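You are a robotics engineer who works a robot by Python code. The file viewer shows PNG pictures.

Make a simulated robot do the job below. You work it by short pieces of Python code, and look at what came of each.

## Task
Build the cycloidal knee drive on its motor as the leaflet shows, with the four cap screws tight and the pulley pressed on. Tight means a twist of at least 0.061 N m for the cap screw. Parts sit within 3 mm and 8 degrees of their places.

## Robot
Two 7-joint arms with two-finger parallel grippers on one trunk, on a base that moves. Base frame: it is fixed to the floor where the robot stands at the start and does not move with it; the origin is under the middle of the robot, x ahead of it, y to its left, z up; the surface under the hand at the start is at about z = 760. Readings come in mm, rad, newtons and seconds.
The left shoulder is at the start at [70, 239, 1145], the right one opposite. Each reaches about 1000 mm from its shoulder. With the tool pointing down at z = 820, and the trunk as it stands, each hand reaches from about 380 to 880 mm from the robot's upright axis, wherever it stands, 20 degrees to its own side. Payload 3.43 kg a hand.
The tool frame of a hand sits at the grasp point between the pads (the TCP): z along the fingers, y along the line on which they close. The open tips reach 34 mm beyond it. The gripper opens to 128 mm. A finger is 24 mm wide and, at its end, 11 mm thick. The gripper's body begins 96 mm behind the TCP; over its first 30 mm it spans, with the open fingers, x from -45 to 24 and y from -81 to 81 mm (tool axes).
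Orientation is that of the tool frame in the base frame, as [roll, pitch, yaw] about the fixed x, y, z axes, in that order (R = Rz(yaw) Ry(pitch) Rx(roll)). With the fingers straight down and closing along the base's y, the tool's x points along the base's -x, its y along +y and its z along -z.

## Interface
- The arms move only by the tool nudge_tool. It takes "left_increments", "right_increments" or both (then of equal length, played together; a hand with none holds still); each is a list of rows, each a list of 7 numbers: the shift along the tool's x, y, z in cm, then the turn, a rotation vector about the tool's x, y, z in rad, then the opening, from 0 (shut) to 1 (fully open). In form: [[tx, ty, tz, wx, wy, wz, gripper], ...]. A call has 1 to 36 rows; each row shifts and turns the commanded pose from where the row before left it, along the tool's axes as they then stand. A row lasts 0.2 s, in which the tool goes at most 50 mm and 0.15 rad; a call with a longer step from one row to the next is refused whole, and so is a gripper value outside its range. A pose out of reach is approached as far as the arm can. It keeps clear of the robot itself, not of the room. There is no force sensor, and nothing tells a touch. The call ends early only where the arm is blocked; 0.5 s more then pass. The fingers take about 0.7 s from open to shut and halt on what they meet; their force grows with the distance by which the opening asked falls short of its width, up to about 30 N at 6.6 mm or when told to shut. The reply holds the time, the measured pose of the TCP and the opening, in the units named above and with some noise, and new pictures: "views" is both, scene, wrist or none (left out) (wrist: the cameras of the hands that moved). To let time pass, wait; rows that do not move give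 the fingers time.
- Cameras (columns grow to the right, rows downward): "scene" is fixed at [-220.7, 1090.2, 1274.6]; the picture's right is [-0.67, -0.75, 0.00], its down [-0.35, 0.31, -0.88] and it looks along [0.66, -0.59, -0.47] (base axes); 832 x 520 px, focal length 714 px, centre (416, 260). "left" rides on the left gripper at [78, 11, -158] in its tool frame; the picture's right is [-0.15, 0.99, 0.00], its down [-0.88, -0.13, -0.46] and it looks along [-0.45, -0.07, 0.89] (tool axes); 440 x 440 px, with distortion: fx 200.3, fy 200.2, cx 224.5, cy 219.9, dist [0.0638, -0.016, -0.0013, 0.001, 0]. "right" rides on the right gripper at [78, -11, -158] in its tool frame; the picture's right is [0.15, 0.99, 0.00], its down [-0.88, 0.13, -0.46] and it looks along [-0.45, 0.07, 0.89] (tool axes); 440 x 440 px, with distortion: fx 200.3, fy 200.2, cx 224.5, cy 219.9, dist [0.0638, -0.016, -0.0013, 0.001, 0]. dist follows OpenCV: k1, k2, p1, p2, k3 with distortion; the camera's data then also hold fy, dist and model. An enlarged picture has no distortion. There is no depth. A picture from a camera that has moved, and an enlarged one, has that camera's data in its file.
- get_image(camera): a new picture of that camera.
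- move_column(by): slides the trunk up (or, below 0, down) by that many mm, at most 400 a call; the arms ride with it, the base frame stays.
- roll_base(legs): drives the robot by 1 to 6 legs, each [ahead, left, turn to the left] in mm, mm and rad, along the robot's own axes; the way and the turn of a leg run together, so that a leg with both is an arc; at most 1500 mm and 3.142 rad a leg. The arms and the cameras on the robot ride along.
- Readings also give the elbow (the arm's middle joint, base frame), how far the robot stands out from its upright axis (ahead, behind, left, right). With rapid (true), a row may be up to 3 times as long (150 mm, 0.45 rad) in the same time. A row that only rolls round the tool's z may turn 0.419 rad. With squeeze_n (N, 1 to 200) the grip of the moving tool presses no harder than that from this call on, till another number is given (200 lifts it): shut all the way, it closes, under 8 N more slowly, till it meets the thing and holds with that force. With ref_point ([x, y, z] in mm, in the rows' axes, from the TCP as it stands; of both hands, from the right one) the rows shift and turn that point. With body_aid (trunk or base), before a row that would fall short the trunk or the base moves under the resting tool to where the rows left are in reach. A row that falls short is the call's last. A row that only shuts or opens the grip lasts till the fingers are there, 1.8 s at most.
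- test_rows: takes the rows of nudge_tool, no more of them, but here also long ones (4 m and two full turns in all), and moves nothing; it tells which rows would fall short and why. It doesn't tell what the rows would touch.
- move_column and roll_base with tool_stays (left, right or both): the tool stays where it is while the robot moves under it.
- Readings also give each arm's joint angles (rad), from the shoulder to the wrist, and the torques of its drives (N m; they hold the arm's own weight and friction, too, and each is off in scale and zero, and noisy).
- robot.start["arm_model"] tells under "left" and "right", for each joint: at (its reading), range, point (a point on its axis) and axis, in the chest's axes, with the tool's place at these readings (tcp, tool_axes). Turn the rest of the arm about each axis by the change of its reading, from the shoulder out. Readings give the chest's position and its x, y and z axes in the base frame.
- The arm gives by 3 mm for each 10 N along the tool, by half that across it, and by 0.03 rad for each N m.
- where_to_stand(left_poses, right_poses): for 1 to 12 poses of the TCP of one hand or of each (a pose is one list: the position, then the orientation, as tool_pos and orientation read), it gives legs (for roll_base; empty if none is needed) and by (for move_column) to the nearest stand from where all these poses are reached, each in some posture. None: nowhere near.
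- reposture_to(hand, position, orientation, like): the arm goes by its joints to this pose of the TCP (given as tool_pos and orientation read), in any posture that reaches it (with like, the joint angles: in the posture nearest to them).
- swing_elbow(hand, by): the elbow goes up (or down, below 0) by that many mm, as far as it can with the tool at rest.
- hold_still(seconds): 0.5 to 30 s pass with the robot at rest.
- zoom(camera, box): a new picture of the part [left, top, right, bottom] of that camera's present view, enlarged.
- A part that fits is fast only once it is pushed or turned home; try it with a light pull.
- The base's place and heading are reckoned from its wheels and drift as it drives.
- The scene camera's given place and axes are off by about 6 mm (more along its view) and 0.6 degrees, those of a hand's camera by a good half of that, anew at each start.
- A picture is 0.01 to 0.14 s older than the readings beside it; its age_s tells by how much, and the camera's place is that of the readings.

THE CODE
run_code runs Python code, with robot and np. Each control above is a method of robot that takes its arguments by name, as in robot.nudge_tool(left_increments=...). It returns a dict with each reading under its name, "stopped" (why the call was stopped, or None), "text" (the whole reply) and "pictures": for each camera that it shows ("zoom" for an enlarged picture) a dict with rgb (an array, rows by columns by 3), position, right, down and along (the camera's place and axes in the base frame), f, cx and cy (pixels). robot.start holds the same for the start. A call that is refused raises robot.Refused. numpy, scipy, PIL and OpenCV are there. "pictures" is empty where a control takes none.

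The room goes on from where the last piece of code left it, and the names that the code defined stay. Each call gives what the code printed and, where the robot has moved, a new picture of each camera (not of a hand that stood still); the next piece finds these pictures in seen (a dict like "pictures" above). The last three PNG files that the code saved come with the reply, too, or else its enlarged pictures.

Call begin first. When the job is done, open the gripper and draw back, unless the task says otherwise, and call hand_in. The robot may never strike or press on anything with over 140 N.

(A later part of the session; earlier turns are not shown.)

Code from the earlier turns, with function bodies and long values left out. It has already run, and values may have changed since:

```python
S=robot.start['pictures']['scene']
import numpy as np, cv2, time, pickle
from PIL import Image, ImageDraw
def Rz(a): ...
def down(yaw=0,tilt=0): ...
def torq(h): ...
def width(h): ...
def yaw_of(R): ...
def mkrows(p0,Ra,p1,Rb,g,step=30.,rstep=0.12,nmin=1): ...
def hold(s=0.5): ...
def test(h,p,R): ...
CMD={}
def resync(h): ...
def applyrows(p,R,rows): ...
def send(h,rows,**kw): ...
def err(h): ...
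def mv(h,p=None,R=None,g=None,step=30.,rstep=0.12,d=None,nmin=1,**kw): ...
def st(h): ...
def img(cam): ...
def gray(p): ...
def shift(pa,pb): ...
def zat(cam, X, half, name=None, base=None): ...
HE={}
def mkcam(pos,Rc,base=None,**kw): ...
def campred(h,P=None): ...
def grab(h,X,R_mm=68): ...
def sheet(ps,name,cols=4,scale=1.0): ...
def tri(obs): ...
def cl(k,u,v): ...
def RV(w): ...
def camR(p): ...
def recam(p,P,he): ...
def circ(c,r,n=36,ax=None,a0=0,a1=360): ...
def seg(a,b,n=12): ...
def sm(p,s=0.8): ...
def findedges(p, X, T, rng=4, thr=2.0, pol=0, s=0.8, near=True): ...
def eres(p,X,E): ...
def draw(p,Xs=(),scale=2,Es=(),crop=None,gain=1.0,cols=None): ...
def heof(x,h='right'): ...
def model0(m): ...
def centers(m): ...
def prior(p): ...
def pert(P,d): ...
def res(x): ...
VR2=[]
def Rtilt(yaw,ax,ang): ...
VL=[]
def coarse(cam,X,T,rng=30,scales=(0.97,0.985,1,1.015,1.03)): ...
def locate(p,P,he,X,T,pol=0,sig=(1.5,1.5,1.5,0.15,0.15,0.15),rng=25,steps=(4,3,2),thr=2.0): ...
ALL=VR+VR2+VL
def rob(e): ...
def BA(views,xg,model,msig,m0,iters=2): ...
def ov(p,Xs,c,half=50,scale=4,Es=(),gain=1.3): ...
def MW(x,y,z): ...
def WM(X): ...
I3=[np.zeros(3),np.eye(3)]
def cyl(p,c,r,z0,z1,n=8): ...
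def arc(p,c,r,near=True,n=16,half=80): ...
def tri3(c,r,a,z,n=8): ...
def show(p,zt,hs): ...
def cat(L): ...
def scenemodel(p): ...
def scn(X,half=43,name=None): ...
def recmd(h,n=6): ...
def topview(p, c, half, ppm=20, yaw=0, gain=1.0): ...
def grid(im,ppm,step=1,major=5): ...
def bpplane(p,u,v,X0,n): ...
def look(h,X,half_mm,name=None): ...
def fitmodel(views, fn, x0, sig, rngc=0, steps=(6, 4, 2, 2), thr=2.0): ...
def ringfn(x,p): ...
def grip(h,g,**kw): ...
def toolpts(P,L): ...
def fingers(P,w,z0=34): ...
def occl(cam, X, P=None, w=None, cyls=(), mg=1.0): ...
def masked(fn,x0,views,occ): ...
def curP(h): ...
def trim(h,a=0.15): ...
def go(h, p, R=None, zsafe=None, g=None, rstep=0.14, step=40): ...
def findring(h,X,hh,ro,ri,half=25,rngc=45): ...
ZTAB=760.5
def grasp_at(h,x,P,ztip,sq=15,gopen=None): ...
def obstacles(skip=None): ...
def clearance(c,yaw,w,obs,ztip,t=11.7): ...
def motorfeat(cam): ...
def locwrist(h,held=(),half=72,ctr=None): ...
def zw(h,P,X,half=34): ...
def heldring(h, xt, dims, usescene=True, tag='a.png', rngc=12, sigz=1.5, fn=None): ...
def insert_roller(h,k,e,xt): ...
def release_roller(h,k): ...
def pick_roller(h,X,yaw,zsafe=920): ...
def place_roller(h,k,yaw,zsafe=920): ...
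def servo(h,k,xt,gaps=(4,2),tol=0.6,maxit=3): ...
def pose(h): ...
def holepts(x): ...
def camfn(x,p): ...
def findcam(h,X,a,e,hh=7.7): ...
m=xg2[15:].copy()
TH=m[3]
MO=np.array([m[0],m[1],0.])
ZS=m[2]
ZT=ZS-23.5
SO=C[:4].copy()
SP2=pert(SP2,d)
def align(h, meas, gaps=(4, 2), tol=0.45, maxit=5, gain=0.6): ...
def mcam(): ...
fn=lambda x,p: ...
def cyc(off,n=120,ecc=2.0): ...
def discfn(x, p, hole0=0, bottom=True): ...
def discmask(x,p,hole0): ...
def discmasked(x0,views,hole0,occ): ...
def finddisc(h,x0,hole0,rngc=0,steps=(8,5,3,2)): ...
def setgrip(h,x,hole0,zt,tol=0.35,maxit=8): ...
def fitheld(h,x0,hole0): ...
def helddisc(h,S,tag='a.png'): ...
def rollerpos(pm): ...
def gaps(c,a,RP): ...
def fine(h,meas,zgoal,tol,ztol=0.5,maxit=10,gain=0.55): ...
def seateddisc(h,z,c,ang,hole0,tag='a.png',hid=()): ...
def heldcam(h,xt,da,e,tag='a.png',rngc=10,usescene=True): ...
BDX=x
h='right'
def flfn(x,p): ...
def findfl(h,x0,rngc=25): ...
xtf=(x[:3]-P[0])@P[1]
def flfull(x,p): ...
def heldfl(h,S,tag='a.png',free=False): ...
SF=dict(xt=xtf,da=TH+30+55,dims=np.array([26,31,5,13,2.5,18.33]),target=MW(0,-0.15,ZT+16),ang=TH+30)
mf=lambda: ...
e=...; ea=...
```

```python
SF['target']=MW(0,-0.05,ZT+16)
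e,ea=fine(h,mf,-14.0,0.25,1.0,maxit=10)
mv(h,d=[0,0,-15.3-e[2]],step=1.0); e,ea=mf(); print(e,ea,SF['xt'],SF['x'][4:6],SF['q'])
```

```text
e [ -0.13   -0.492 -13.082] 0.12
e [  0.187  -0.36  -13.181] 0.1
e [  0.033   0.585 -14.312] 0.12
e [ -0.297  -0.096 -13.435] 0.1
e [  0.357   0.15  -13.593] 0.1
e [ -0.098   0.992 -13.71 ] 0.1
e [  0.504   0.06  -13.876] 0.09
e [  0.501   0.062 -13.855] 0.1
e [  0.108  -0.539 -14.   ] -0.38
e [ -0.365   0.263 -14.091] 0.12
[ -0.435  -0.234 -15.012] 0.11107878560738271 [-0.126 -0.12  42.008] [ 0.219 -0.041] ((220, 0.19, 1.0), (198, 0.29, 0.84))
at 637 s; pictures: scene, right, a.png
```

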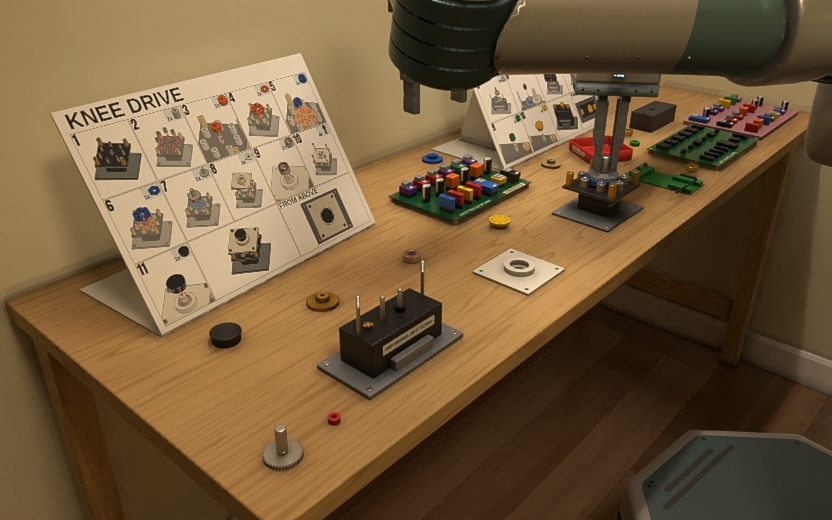

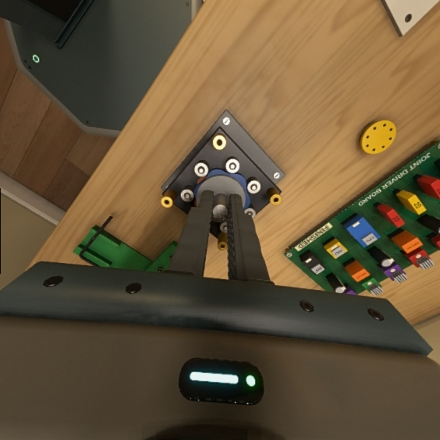

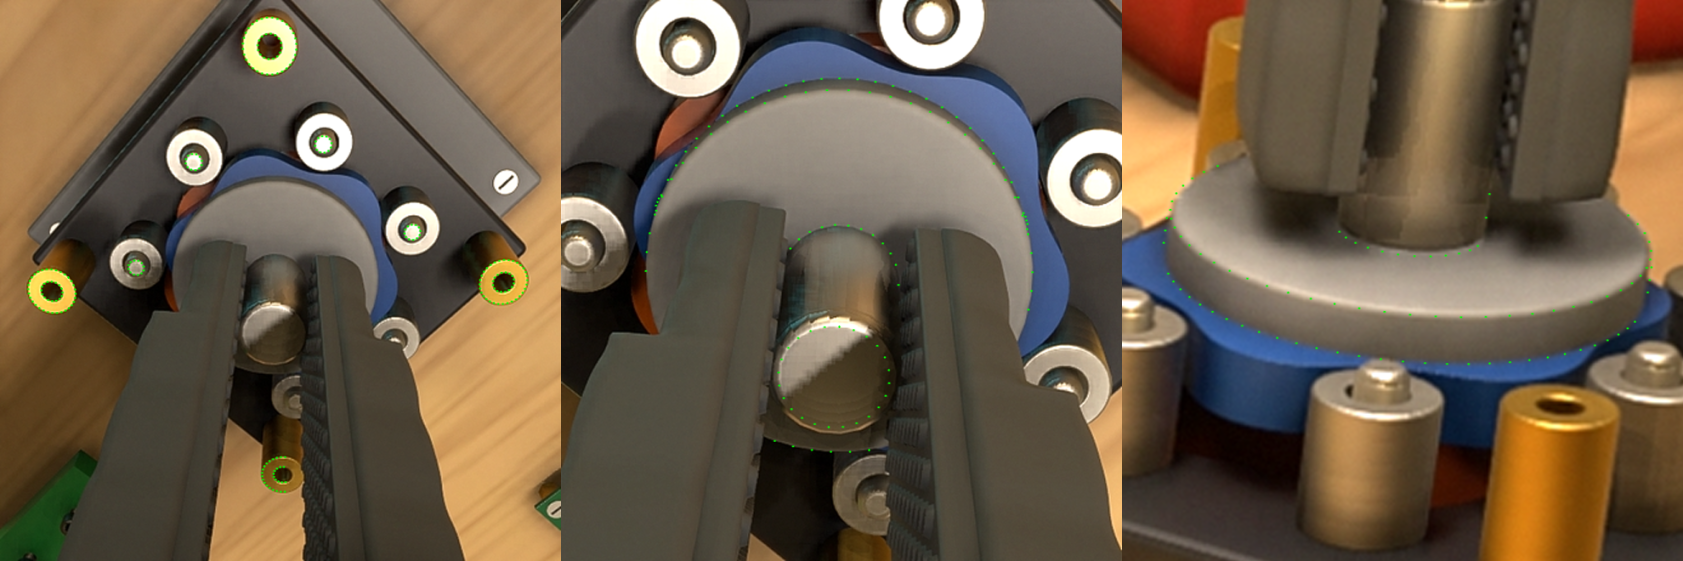

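```python
e,ea=fine(h,mf,-14.7,0.27,0.6,maxit=14,gain=0.6)
grip(h,24/128); hold(0.5); mv(h,d=[0,0,35],step=8); mv(h,d=[0,0,20])
go(h,[511,104,925],down(0),g=0.6); hold(0.5)
ZF=ZT+16+5.4; EXTRA=[(MO,26.5,ZT,ZF),(MO,8,ZF,ZF+31)]
P,pm,q,d=locwrist(h); pz=zw(h,P,[MO[0],MO[1],ZF],36); ps=scn([MO[0],MO[1],840],43)
x0=np.r_[MO[0],MO[1],ZF,26,30.8,6.5,7.95,5]
f=masked(flfn,x0,[pz,ps],lambda cam,Y: occl(cam,Y,None,None,obstacles()+[(MO,7.6,ZF,ZF+30)]))
x,q,Es=fitmodel([pz,ps],f,x0,[3,3,3,.3,.5,.3,.1,1],steps=(5,3,2)); print(WM(x[:3])-[0,0,ZT],x[3:],q); FLX=x.copy()
sheet([draw(pz,[f(x,pz)[0]],1.5,gain=1.3),ov(ps,[f(x,ps)[0]],[433,93,838],165,2,gain=1.6)],'b.png')
```

```text
e [  0.67   -0.788 -14.11 ] 0.11
e [  0.258   0.064 -15.013] 0.1
[ 0.049  0.004 21.336] [25.789 30.707  6.649  8.031  5.   ] (187, 0.24, 0.94)
at 645 s; pictures: scene, right, a.png, b.png
```

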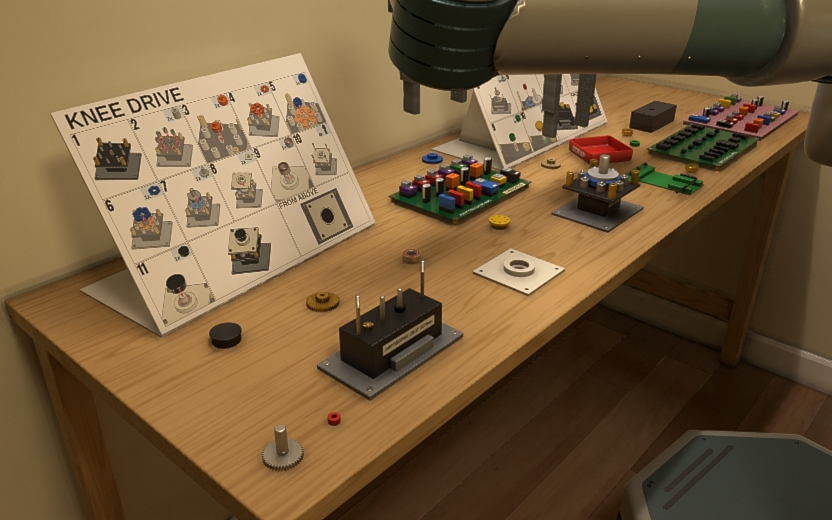

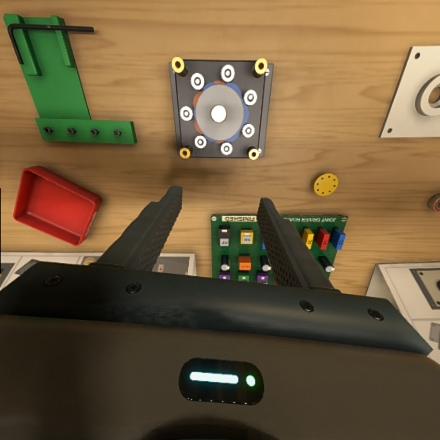

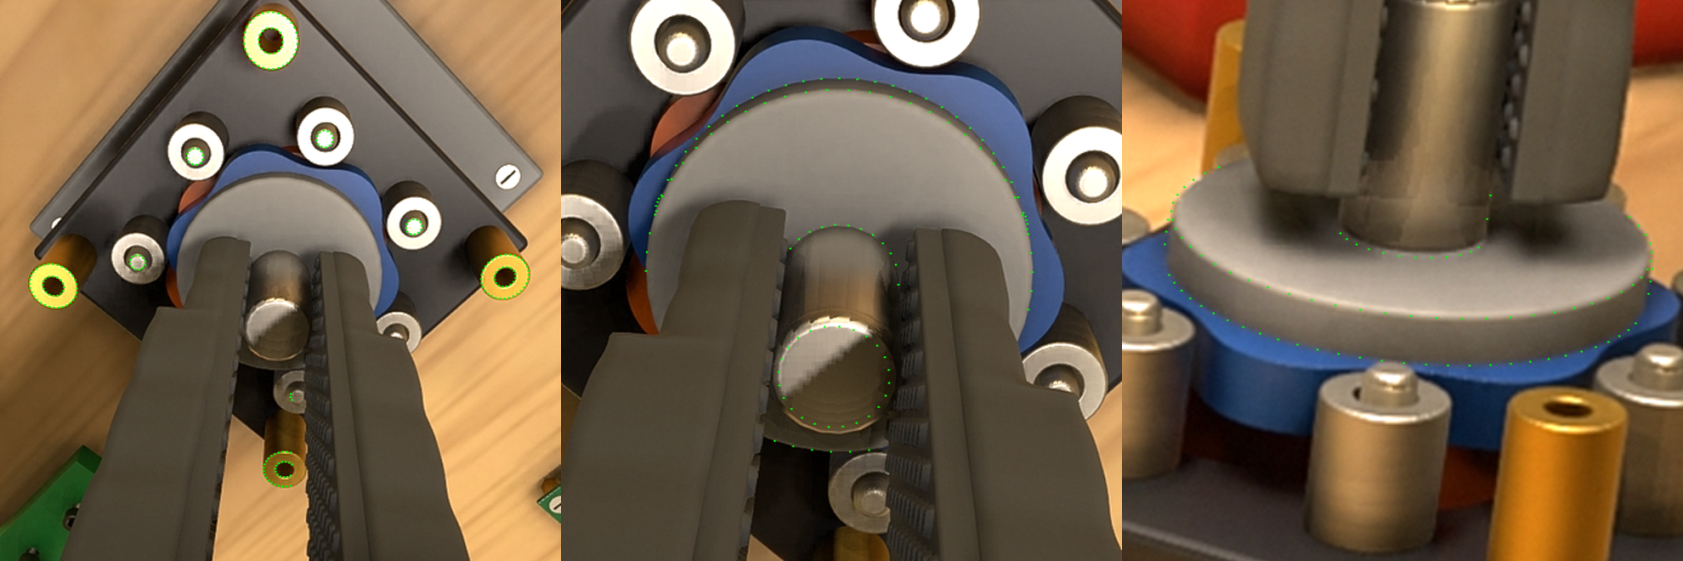

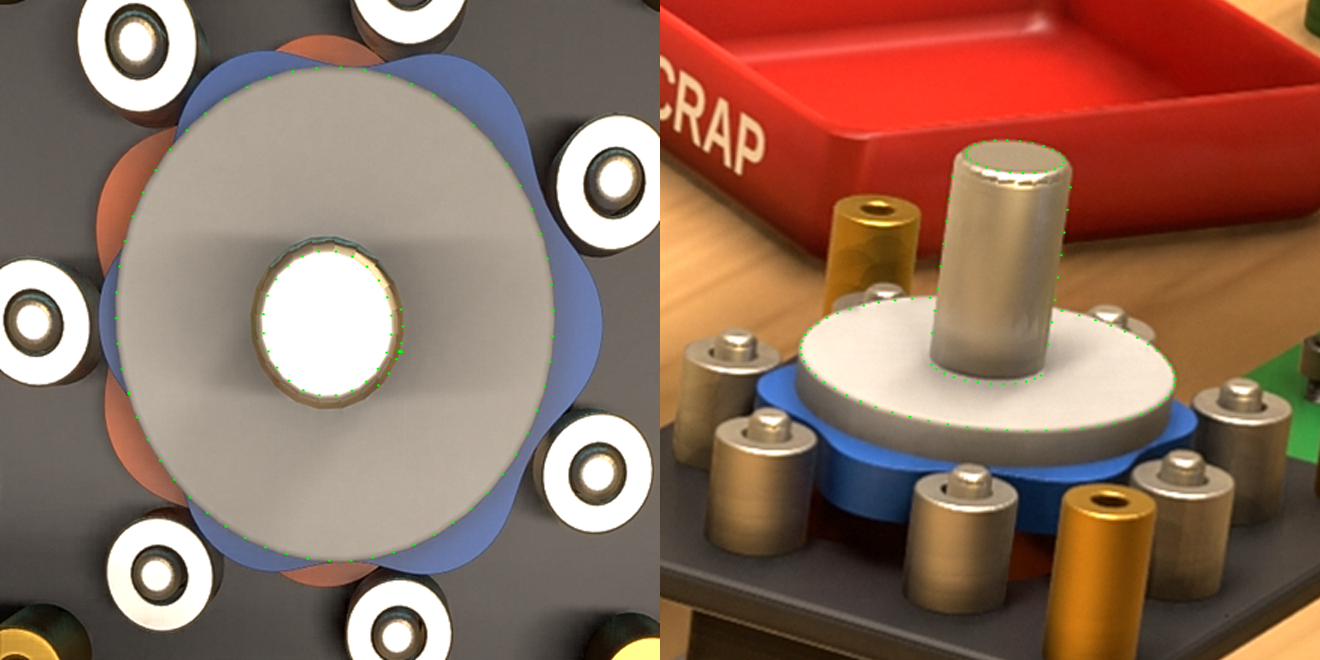

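```python
def basefn(x,p=None,edges=True):
    sx,sy,zs,rs,hx,hy,ze=x[:7]; L=[circ(MW(a*sx,b*sy,zs),rs,20) for a in (1,-1) for b in (1,-1)]
    if edges:
        for a in (1,-1):
            L+=[seg(MW(a*hx,-hy+4,ze),MW(a*hx,hy-4,ze),24),seg(MW(-hx+4,a*hy,ze),MW(hx-4,a*hy,ze),24)]
    return cat(L)
def plateocc(cam,Y,z,half,c=None,ang=None):
    o=np.array(cam['position']); t=(z-o[2])/(Y[:,2]-o[2]); Q=o+(Y-o)*t[:,None]
    Q=(Q-(MO if c is None else np.array([c[0],c[1],0])))@Rz(TH if ang is None else ang)
    return (t<0.995)&(np.abs(Q[:,0])<half)&(np.abs(Q[:,1])<half)
def motocc(cam,Y): return plateocc(cam,Y,ZT,50.5)|plateocc(cam,Y,ZT-6,50.5)|plateocc(cam,Y,ZT-25,32)|occl(cam,Y,None,None,[(c,7,ZT,ZS) for c in SO])
VB=[p['loc'] for p in ALL]
for v in VB: v.pop('_sm1.2',None)
x0=np.array([46,56,766.2,4,53,63,764.5])
f=masked(lambda x,p: basefn(x,p,False),x0,VB,motocc)
VB2=[v for v in VB if len(f(x0,v)[0])>0]
x,q,Es=fitmodel(VB2,f,x0,[2,2,2,1,.01,.01,.01],steps=(5,3,2)); print(x,q)
sheet([draw(v,[basefn(x)[0][~motocc(v,basefn(x)[0])]],2,gain=1.4) for v in (VR2[0]['loc'],VL[2]['loc'])],'a.png'); BASE=x
go('right',[500,-250,960],down(0),g=0.6)
h='left'
print(test(h,[379,360,900],down(-57)),test(h,[379,360,800],down(-57)))
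```

```text
[ 46.024  56.049 766.791   3.804  53.     63.    764.5  ] (593, 0.21, 1.0)
every row is in reach every row is in reach
at 648 s; pictures: scene, right, a.png
```

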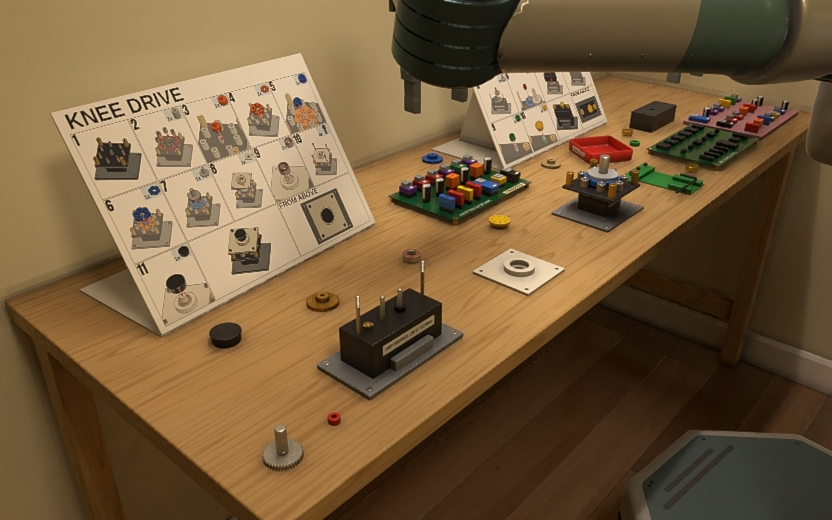

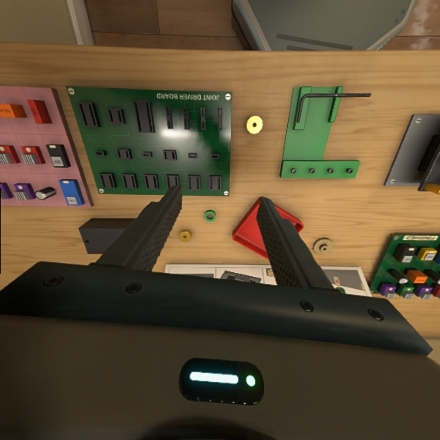

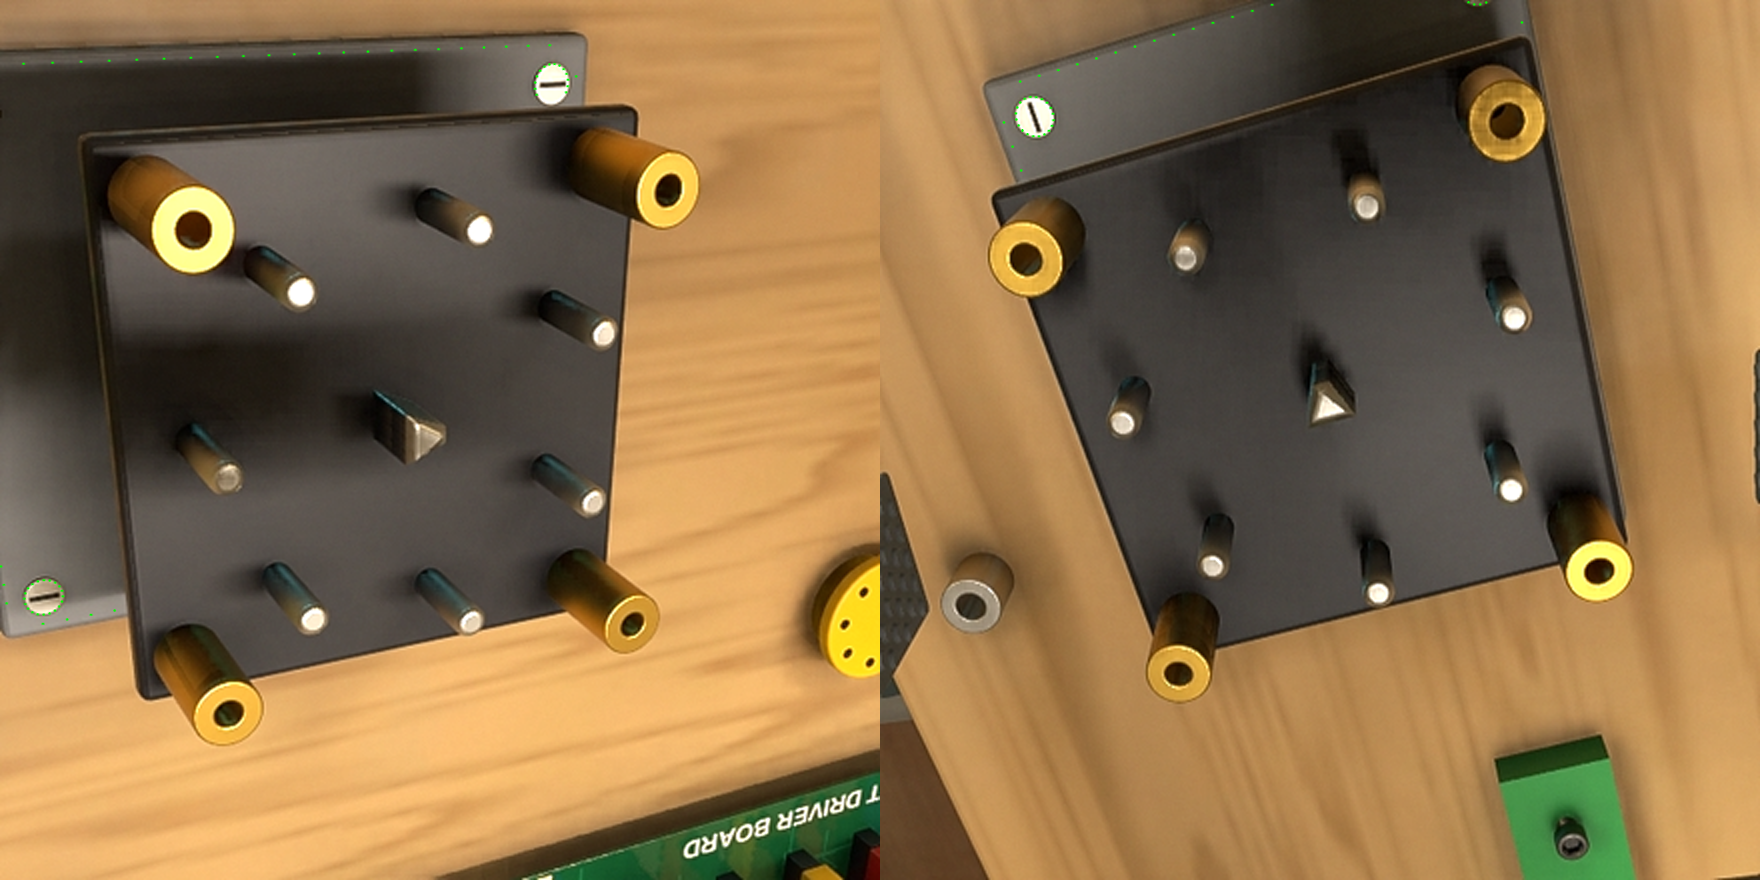

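```python
def basefeat(cam,x=None):
    x=BASE if x is None else x
    sx,sy,zs,rs,hx,hy,ze=x[:7]; L=[circ(MW(a*sx,b*sy,zs),rs,20) for a in (1,-1) for b in (1,-1)]; o=WM(cam['position'])
    for a in (1,-1):
        if o[0]*a>62: L+=[seg(MW(a*hx,-hy+4,ze),MW(a*hx,hy-4,ze),24)]
        if o[1]*a>72: L+=[seg(MW(-hx+4,a*hy,ze),MW(hx-4,a*hy,ze),24)]
    return cat(L)
x0=np.r_[BASE[:4],55,65,761.5]
f=masked(lambda x,p: basefeat(p,x),x0,VB,motocc); VB2=[v for v in VB if len(f(x0,v)[0])>0]
x,q,Es=fitmodel(VB2,f,x0,[.1,.1,.3,.1,1,1,2],steps=(4,3,2)); print(x,q); BASE=x
def coverfn(x,p):
    cx,cy,z,a,tx,ty,hf,rh,Rb,hb,Rp,t=x[:12]; L=[]
    o=(np.array(p['position'])-[cx,cy,z])@Rz(a)
    for s in (1,-1):
        L+=[seg([s*hf,-hf+1,0],[s*hf,hf-1,0],24),seg([-hf+1,s*hf,0],[hf-1,s*hf,0],24)]
        L+=[circ([s*40,b*40,0],rh,20) for b in (1,-1)]
    L+=[circ([0,0,hb],Rb,48),circ([0,0,hb],Rp,36)]
    if 'scene' in p.get('kind',''):
        L+=[seg([-hf,-hf+1,-t],[-hf,hf-1,-t],24),seg([-hf+1,hf,-t],[hf-1,hf,-t],24)]
        az=116-(a-TH); L+=[circ([0,0,0],Rb,24,None,az-75,az+75)]
    X,T=cat(L); R=RV(np.radians([tx,ty,0]))@Rz(a); return X@R.T+[cx,cy,z],T@R.T
_scn=scn
def scn(X,half=43,name=None):
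    q=recam(zat('scene',X,half,name,base=recam(S,SP2,I3)),SP2,I3); q['kind']='scene'; return q
go(h,[379,360,870],down(-57),zsafe=940,g=62/128); hold(0.5); st(h)
pw=look(h,[379,360,765],72); P=prior(pw); ps=scn([378,360,766],43)
x0=np.array([378,360,ZTAB+3.5,7.6,0,0,49,3,23.2,9,14.6,3.5])
def covocc(x0,P,w): return lambda cam,Y: occl(cam,Y,P,w,[(x0,x0[8]-0.3,x0[2],x0[2]+x0[9]-0.3)],mg=0.8)
f=masked(coverfn,x0,[pw,ps],covocc(x0,P,width(h)))
x,q,Es=fitmodel([ps],f,x0,[5,5,.01,3,.01,.01,1,.5,1,3,1,1],rngc=25,steps=(10,6,4,2)); print(x,q); xs=x.copy()
x,q,Es=fitmodel([pw],f,x,[5,5,5,3,.01,.01,1,.5,1,.1,1,.01],rngc=25,steps=(6,4,2)); print(x,q); COV=x.copy()
sheet([draw(pw,[f(x,pw)[0]],2,gain=1.2),draw(ps,[f(xs,ps)[0]],1.2,gain=1.2)],'a.png')
```

```text
[ 46.025  56.049 766.789   3.804  55.175  65.037 761.698] (765, 0.22, 0.99)
left p [378.8 360.8 867.5] yaw -57.2 z [ 0.005 -0.004 -1.   ] err [-0.2  0.8 -2.5] [-0.239 -0.263 -0.158] w 61.5 q [ 1.276  1.335 -1.401  2.454  1.433 -1.543  0.113]
[378.918 359.85  764.      7.602  -0.003  -0.002  49.023   2.878  22.791   8.992  14.628   4.58 ] (303, 0.16, 0.99)
[376.749 361.143 764.749   7.882  -0.003  -0.002  48.884   2.981  22.791   8.947  14.667   4.58 ] (224, 0.1, 1.0)
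at 653 s; pictures: scene, left, a.png
```

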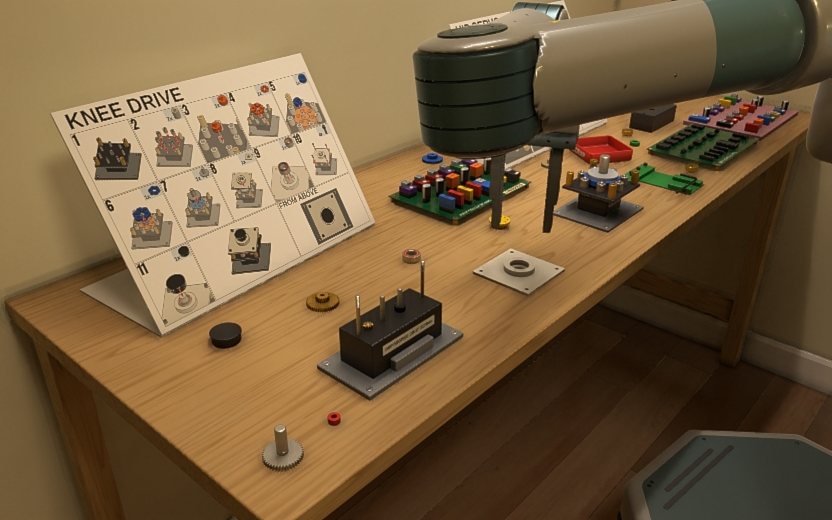

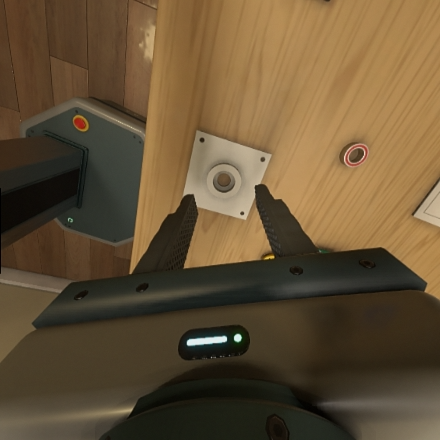

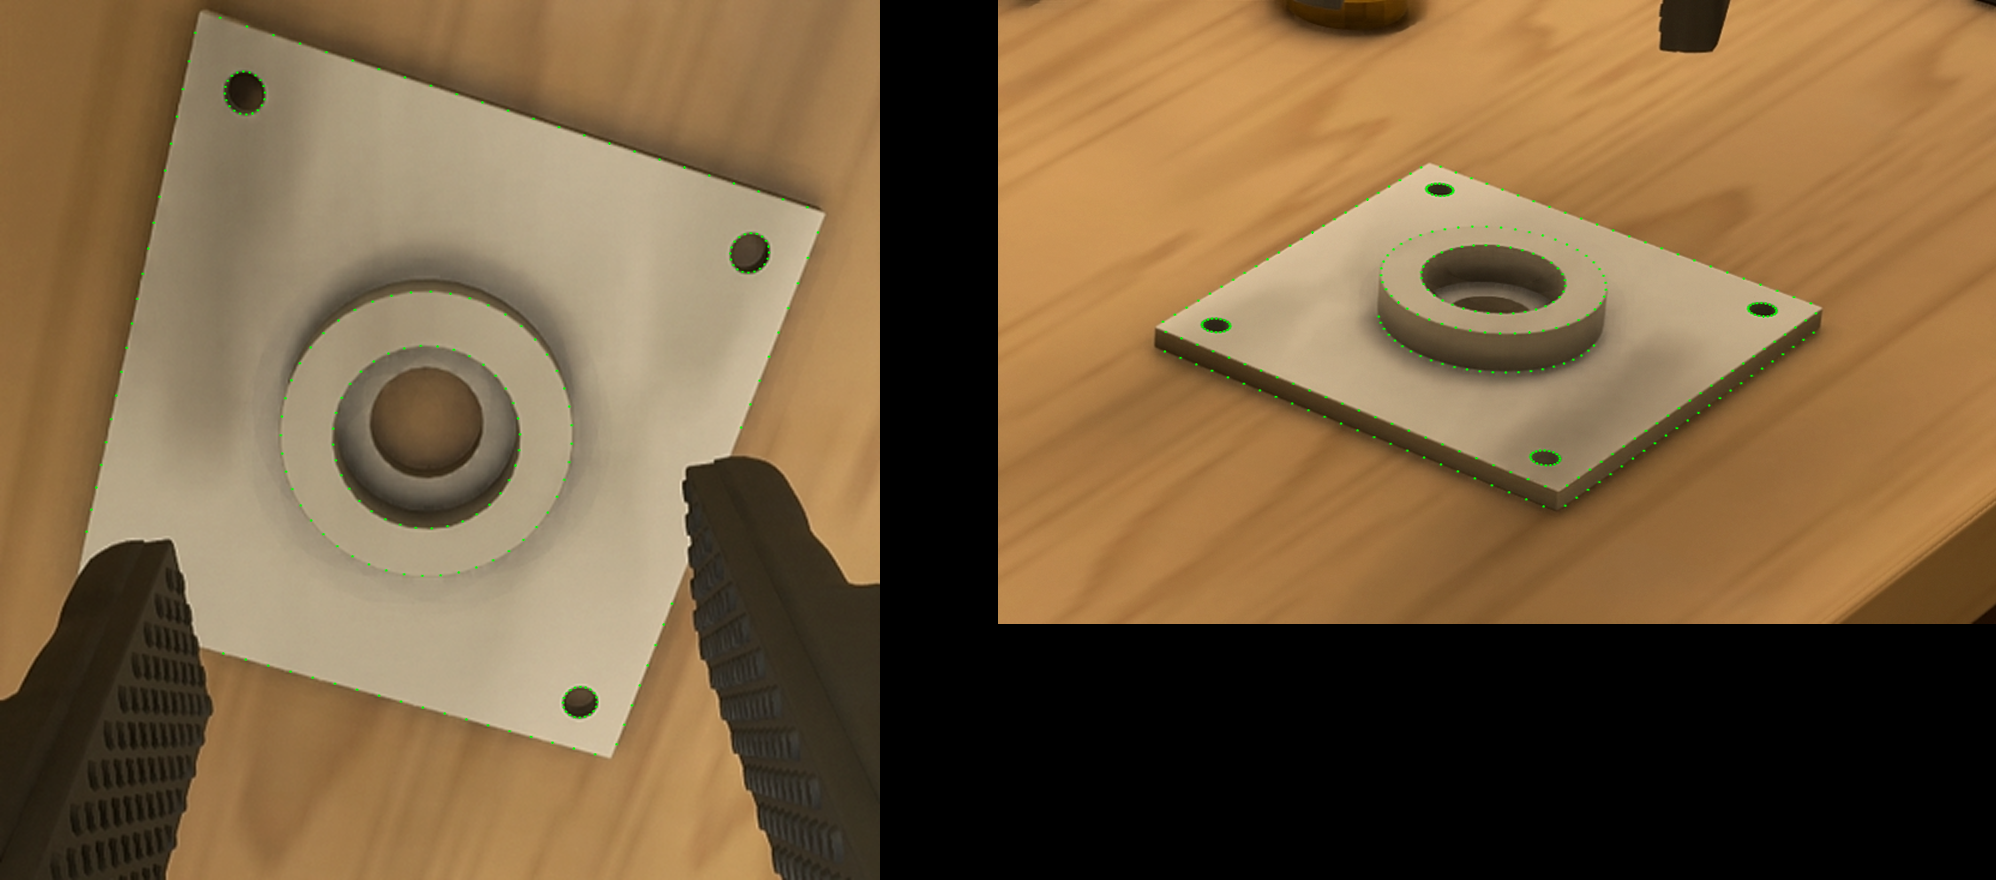

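```python
COV[6:12]=[48.95,2.97,22.8,9,14.65,4.0]
def findcov(h,x0,rngc=15,tilt=.01):
    hold(0.5); p=look(h,x0[:3],70); P=prior(p); f=masked(coverfn,x0,[p],covocc(x0,P,width(h)+.7))
    x,q,Es=fitmodel([p],f,x0,[5,5,5,3,tilt,tilt]+[.001]*6,rngc=rngc,steps=(5,3,2))
    return x,q,P,draw(p,[f(x,p)[0]],2,gain=1.2)
x=COV.copy()
mv(h,[x[0],x[1],x[2]+34+20],down(x[3]-90),g=56/128,step=15)
x,q,P,im=findcov(h,x); xt=(x[:3]-P[0])@P[1]; print(x[:4],q,xt)
mv(h,d=P[1]@(xt-[0,0,34.4+2]),step=6)
x,q,P,im=findcov(h,x); xt=(x[:3]-P[0])@P[1]; print(x[:4],q,xt)
mv(h,d=P[1]@(xt-[0,0,34.4+1.8])*0.8); grip(h,0.0,squeeze_n=25); hold(0.5); print(width(h))
mv(h,d=[0,0,10],step=4); x[:3]=curP(h)[0]+curP(h)[1]@[0,0,36.2]
x,q,P,im=findcov(h,x,tilt=2); xt=(x[:3]-P[0])@P[1]; print(x[:6],q,xt); Image.fromarray(im).save('a.png'); dac=x[3]-yaw_of(P[1])
```

```text
[376.335 361.382 764.876   7.827] (196, 0.18, 1.0) [ 0.494 -0.301 53.698]
[377.437 361.158 764.271   7.875] (188, 0.2, 1.0) [-0.498  1.551 36.852]
44.6
[377.399 360.862 774.784   7.839  -0.207   0.196] (163, 0.19, 0.98) [-0.379  0.137 36.229]
at 660 s; pictures: scene, left, a.png
```

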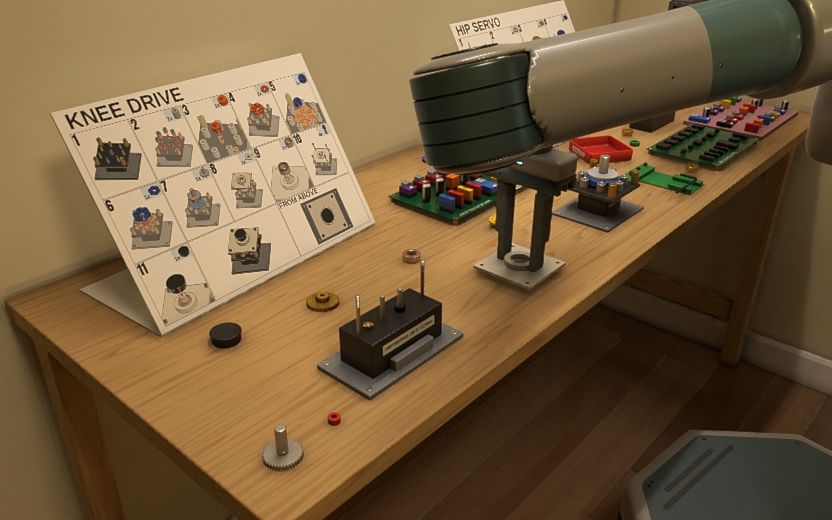

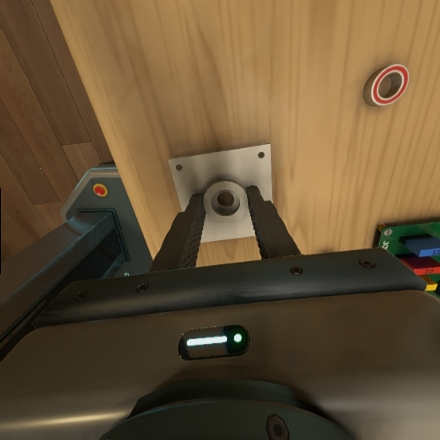

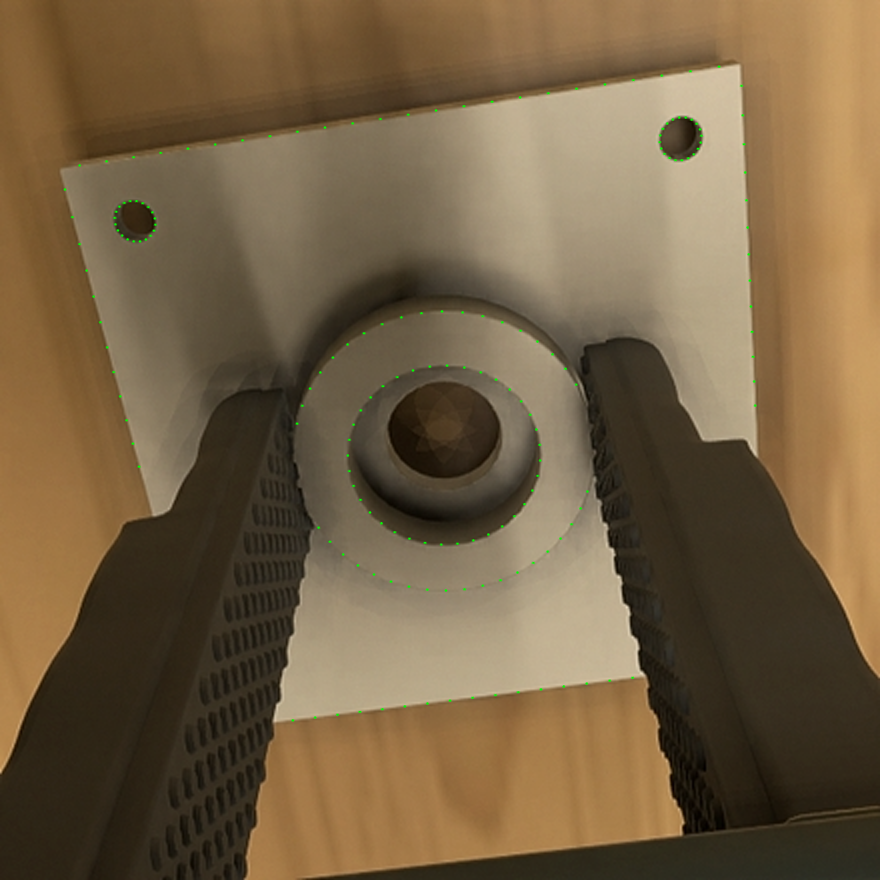

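```python
def locw2(h,featfn,occfn,ctr,half,sig=(1.2,1.2,1.2,.1,.1,.12),rng=12):
    p=grab(h,ctr,half); P=prior(p); cam=recam(p,P,HE[h])
    X,T=featfn(cam); k=~(occl(cam,X,P,width(h),mg=1.5)|occfn(cam,X))
    d,E,q=locate(p,P,HE[h],X[k],T[k],sig=sig,rng=rng,steps=(3,2,2))
    P=pert(P,d); p=recam(p,P,HE[h]); p['X']=X[k]
    return P,p,q,d
def heldcov(h,S,tag='a.png'):
    hold(0.5); P0=curP(h); c=P0[0]+P0[1]@S['xt']; a=yaw_of(P0[1])+S['da']
    def feat(cam): return cat([basefeat(cam)]+[circ(cc,m[7],32) for cc in SO]+[circ(cc,m[8],16) for cc in SO])
    def occ(cam,Y):
        return plateocc(cam,Y,c[2],51,c,a)|plateocc(cam,Y,c[2]-4,51,c,a)|((Y[:,2]<ZT-10)&motocc(cam,Y))
    P,pm,q,d=locw2(h,feat,occ,[MO[0],MO[1],805],85)
    c=P[0]+P[1]@S['xt']; w=width(h); yw=yaw_of(P[1])
    views=[pm,scn(c-[0,0,8],45)]
    x0=np.r_[c,yw+S['da'],0,0,COV[6:12]]
    o1=covocc(x0,P,w+1)
    f=masked(coverfn,x0,views,lambda cam,Y: o1(cam,Y)|occl(cam,Y,None,None,[(MO,8.5,max(ZF,c[2]),ZF+31)]))
    sig=[3,3,2,3,1,1]+[.001]*6
    xw,q1,Es=fitmodel(views[:1],f,x0,sig,steps=(4,3,2))
    x,q2,Es=fitmodel(views,f,xw,sig,steps=(5,3,2))
    sheet([draw(pm,[pm['X'],f(x,pm)[0]],1.5,gain=1.3),draw(views[1],[f(x,views[1])[0]],1.5,crop=[130,40,700,480],gain=1.5)],tag)
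    S.update(xt=(x[:3]-P[0])@P[1],da=x[3]-yw,x=x,q=(q,q1,q2),P=P,dw=xw[:4]-x[:4],d=d)
    return x[:3]-[0,0,4]-S['target'],x[3]-TH
SC=dict(xt=xt,da=dac,target=MW(0,0,ZF+31))
mv(h,d=[10,0,60],step=15); mv(h,[420,330,925],step=20)
go(h,SC['target']+[0,0,10+4+xt[2]],down(TH-dac),zsafe=930,step=20)
mc=lambda: heldcov(h,SC)
e,ea=mc(); print(e,ea,SC['xt'],SC['x'][4:6],SC['q'],SC['dw'],SC['d'])
```

```text
[-2.801 -1.8   10.466] -0.1974325814716309 [-0.484  0.11  36.451] [-0.217 -0.289] ((75, 0.17, 0.97), (168, 0.26, 0.97), (415, 0.34, 0.9)) [ 0.017  0.004  0.055 -0.064] [-1.178 -0.699  0.602  0.019  0.019 -0.151]
at 668 s; pictures: scene, left, a.png
```

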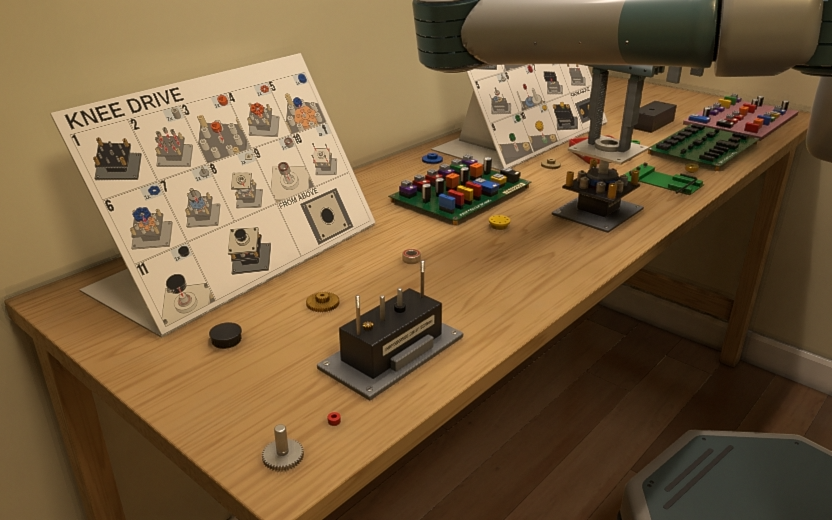

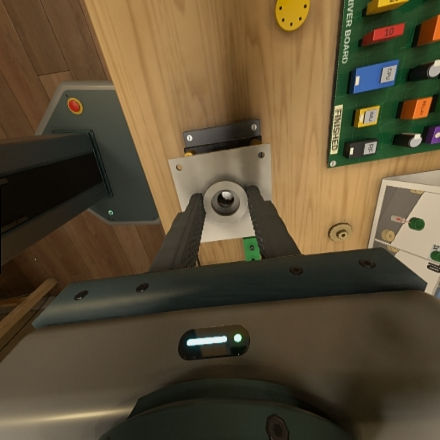

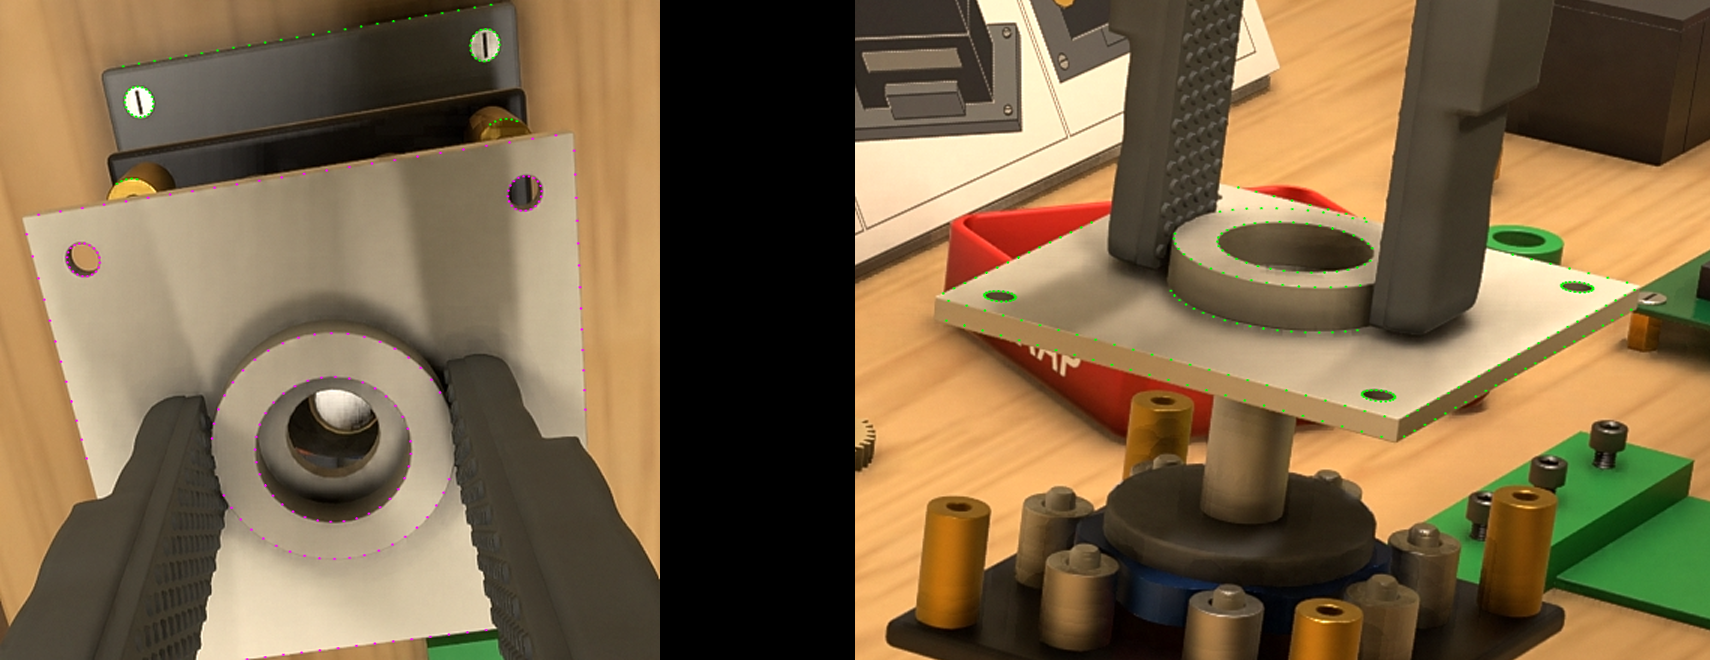

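```python
mv(h,R=RV(np.radians([0.2,0.28,0]))@CMD[h][1])
e,ea=align(h,mc,gaps=(3,),tol=0.7,maxit=4)
mv(h,d=[-e[0]*.6,-e[1]*.6,-e[2]-7],step=2); e,ea=mc(); print(e,ea,SC['xt'],SC['x'][4:6],SC['q'])
if e[2]<-5:
    SC['target']=MW(0,0,ZS); e,ea=mc()
    e,ea=align(h,mc,gaps=(10,1.5),tol=0.4,maxit=3); print(SC['xt'],SC['x'][4:6],SC['q'],SC['dw'])
```

```text
e [0.31  1.108 2.681] -0.13
e [0.896 0.141 2.9  ] -0.12
e [ 0.64  -0.141  3.077] 0.31
[-0.405 -0.725 -7.691] 0.285862854050686 [-0.487  0.101 36.611] [0.182 0.214] ((64, 0.14, 0.95), (168, 0.25, 0.98), (415, 0.36, 0.92))
e [-0.809  0.239  8.89 ] -0.16
e [0.435 0.024 2.792] -0.14
e [0.7   0.214 1.868] -0.13
e [ 0.184 -0.335  2.004] 0.37
[-0.495  0.14  36.478] [0.281 0.296] ((64, 0.14, 0.97), (161, 0.25, 0.99), (387, 0.36, 0.93)) [0.021 0.048 0.193 0.022]
at 681 s; pictures: scene, left, a.png
```

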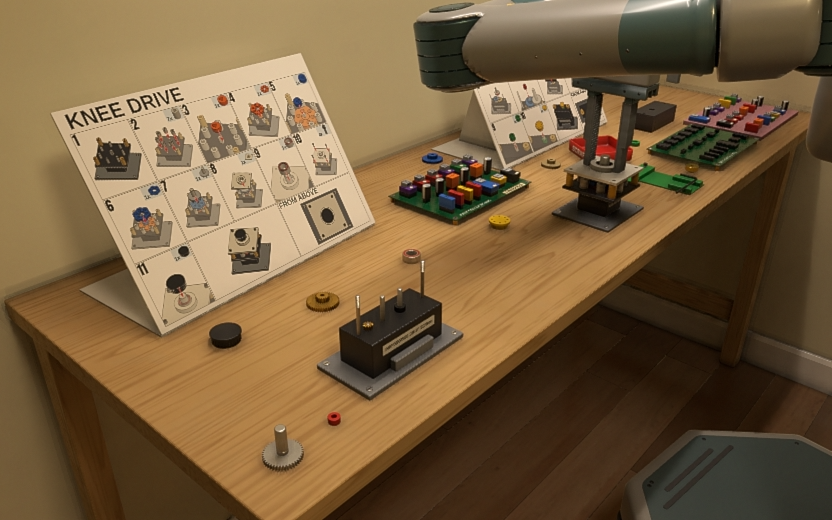

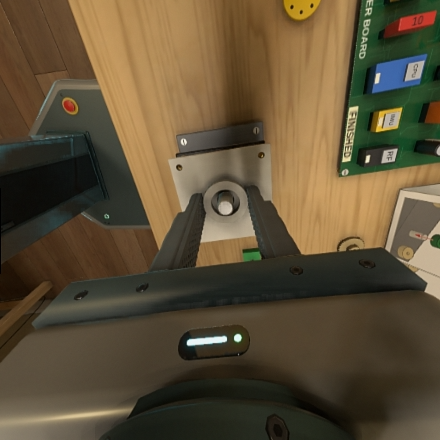

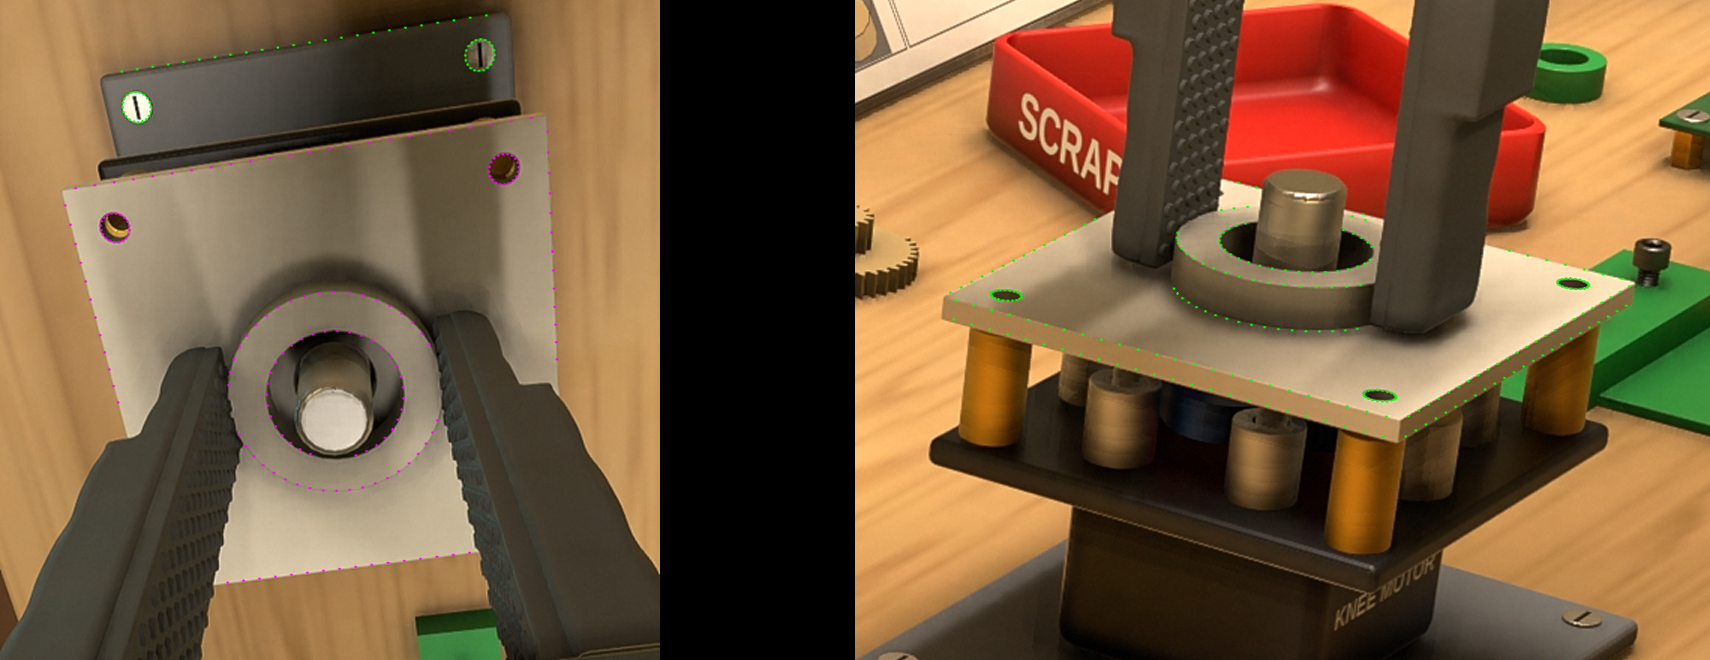

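```python
def fine2(h,meas,zgoal,tol,atol,ztol=0.5,maxit=20,gain=0.5):
    e,ea=meas()
    for i in range(maxit):
        if np.hypot(e[0],e[1])<tol and abs(e[2]-zgoal)<ztol and abs(ea)<atol: break
        mv(h,d=[-e[0]*gain,-e[1]*gain,(zgoal-e[2])*gain],R=Rz(-ea*0.5 if abs(ea)>atol else 0)@CMD[h][1]); e,ea=meas(); print('e',e,round(ea,2))
    return e,ea
e,ea=fine2(h,mc,0.3,0.2,0.2,0.45,maxit=25); print(SC['xt'],SC['x'][4:6],SC['q'],SC['dw'])
```

```text
e [-1.27   0.362  1.461] 0.32
e [-0.181 -0.371  0.801] -0.16
e [0.833 0.346 0.8  ] -0.13
e [0.759 0.317 0.775] -0.13
e [ 0.241 -0.147  0.82 ] -0.12
e [-0.313  0.325  0.805] -0.15
e [-0.39   0.618  0.803] -0.15
e [0.396 0.282 0.775] -0.16
e [0.378 0.249 0.775] -0.17
e [0.388 0.216 0.766] -0.16
e [-0.216 -0.72   0.811] -0.15
e [-0.531 -0.779  0.758] -0.18
e [-0.771 -0.449  0.771] -0.24
e [-0.929 -0.319  0.742] -0.21
e [-0.853 -0.185  0.754] -0.21
e [ 0.343 -0.02   0.828] 0.17
e [0.47 0.03 0.84] 0.15
e [0.327 0.119 0.809] 0.17
e [0.334 0.144 0.795] 0.18
e [0.341 0.218 0.81 ] 0.15
e [0.302 0.165 0.806] 0.16
e [0.305 0.173 0.805] 0.16
e [0.304 0.178 0.802] 0.16
e [0.288 0.185 0.806] 0.15
e [0.284 0.193 0.812] 0.15
[-0.393  0.108 35.543] [-0.027 -0.077] ((64, 0.16, 0.98), (157, 0.25, 0.97), (384, 0.3, 0.91)) [ 0.048 -0.026 -0.171  0.01 ]
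at 704 s; pictures: scene, a.png
```

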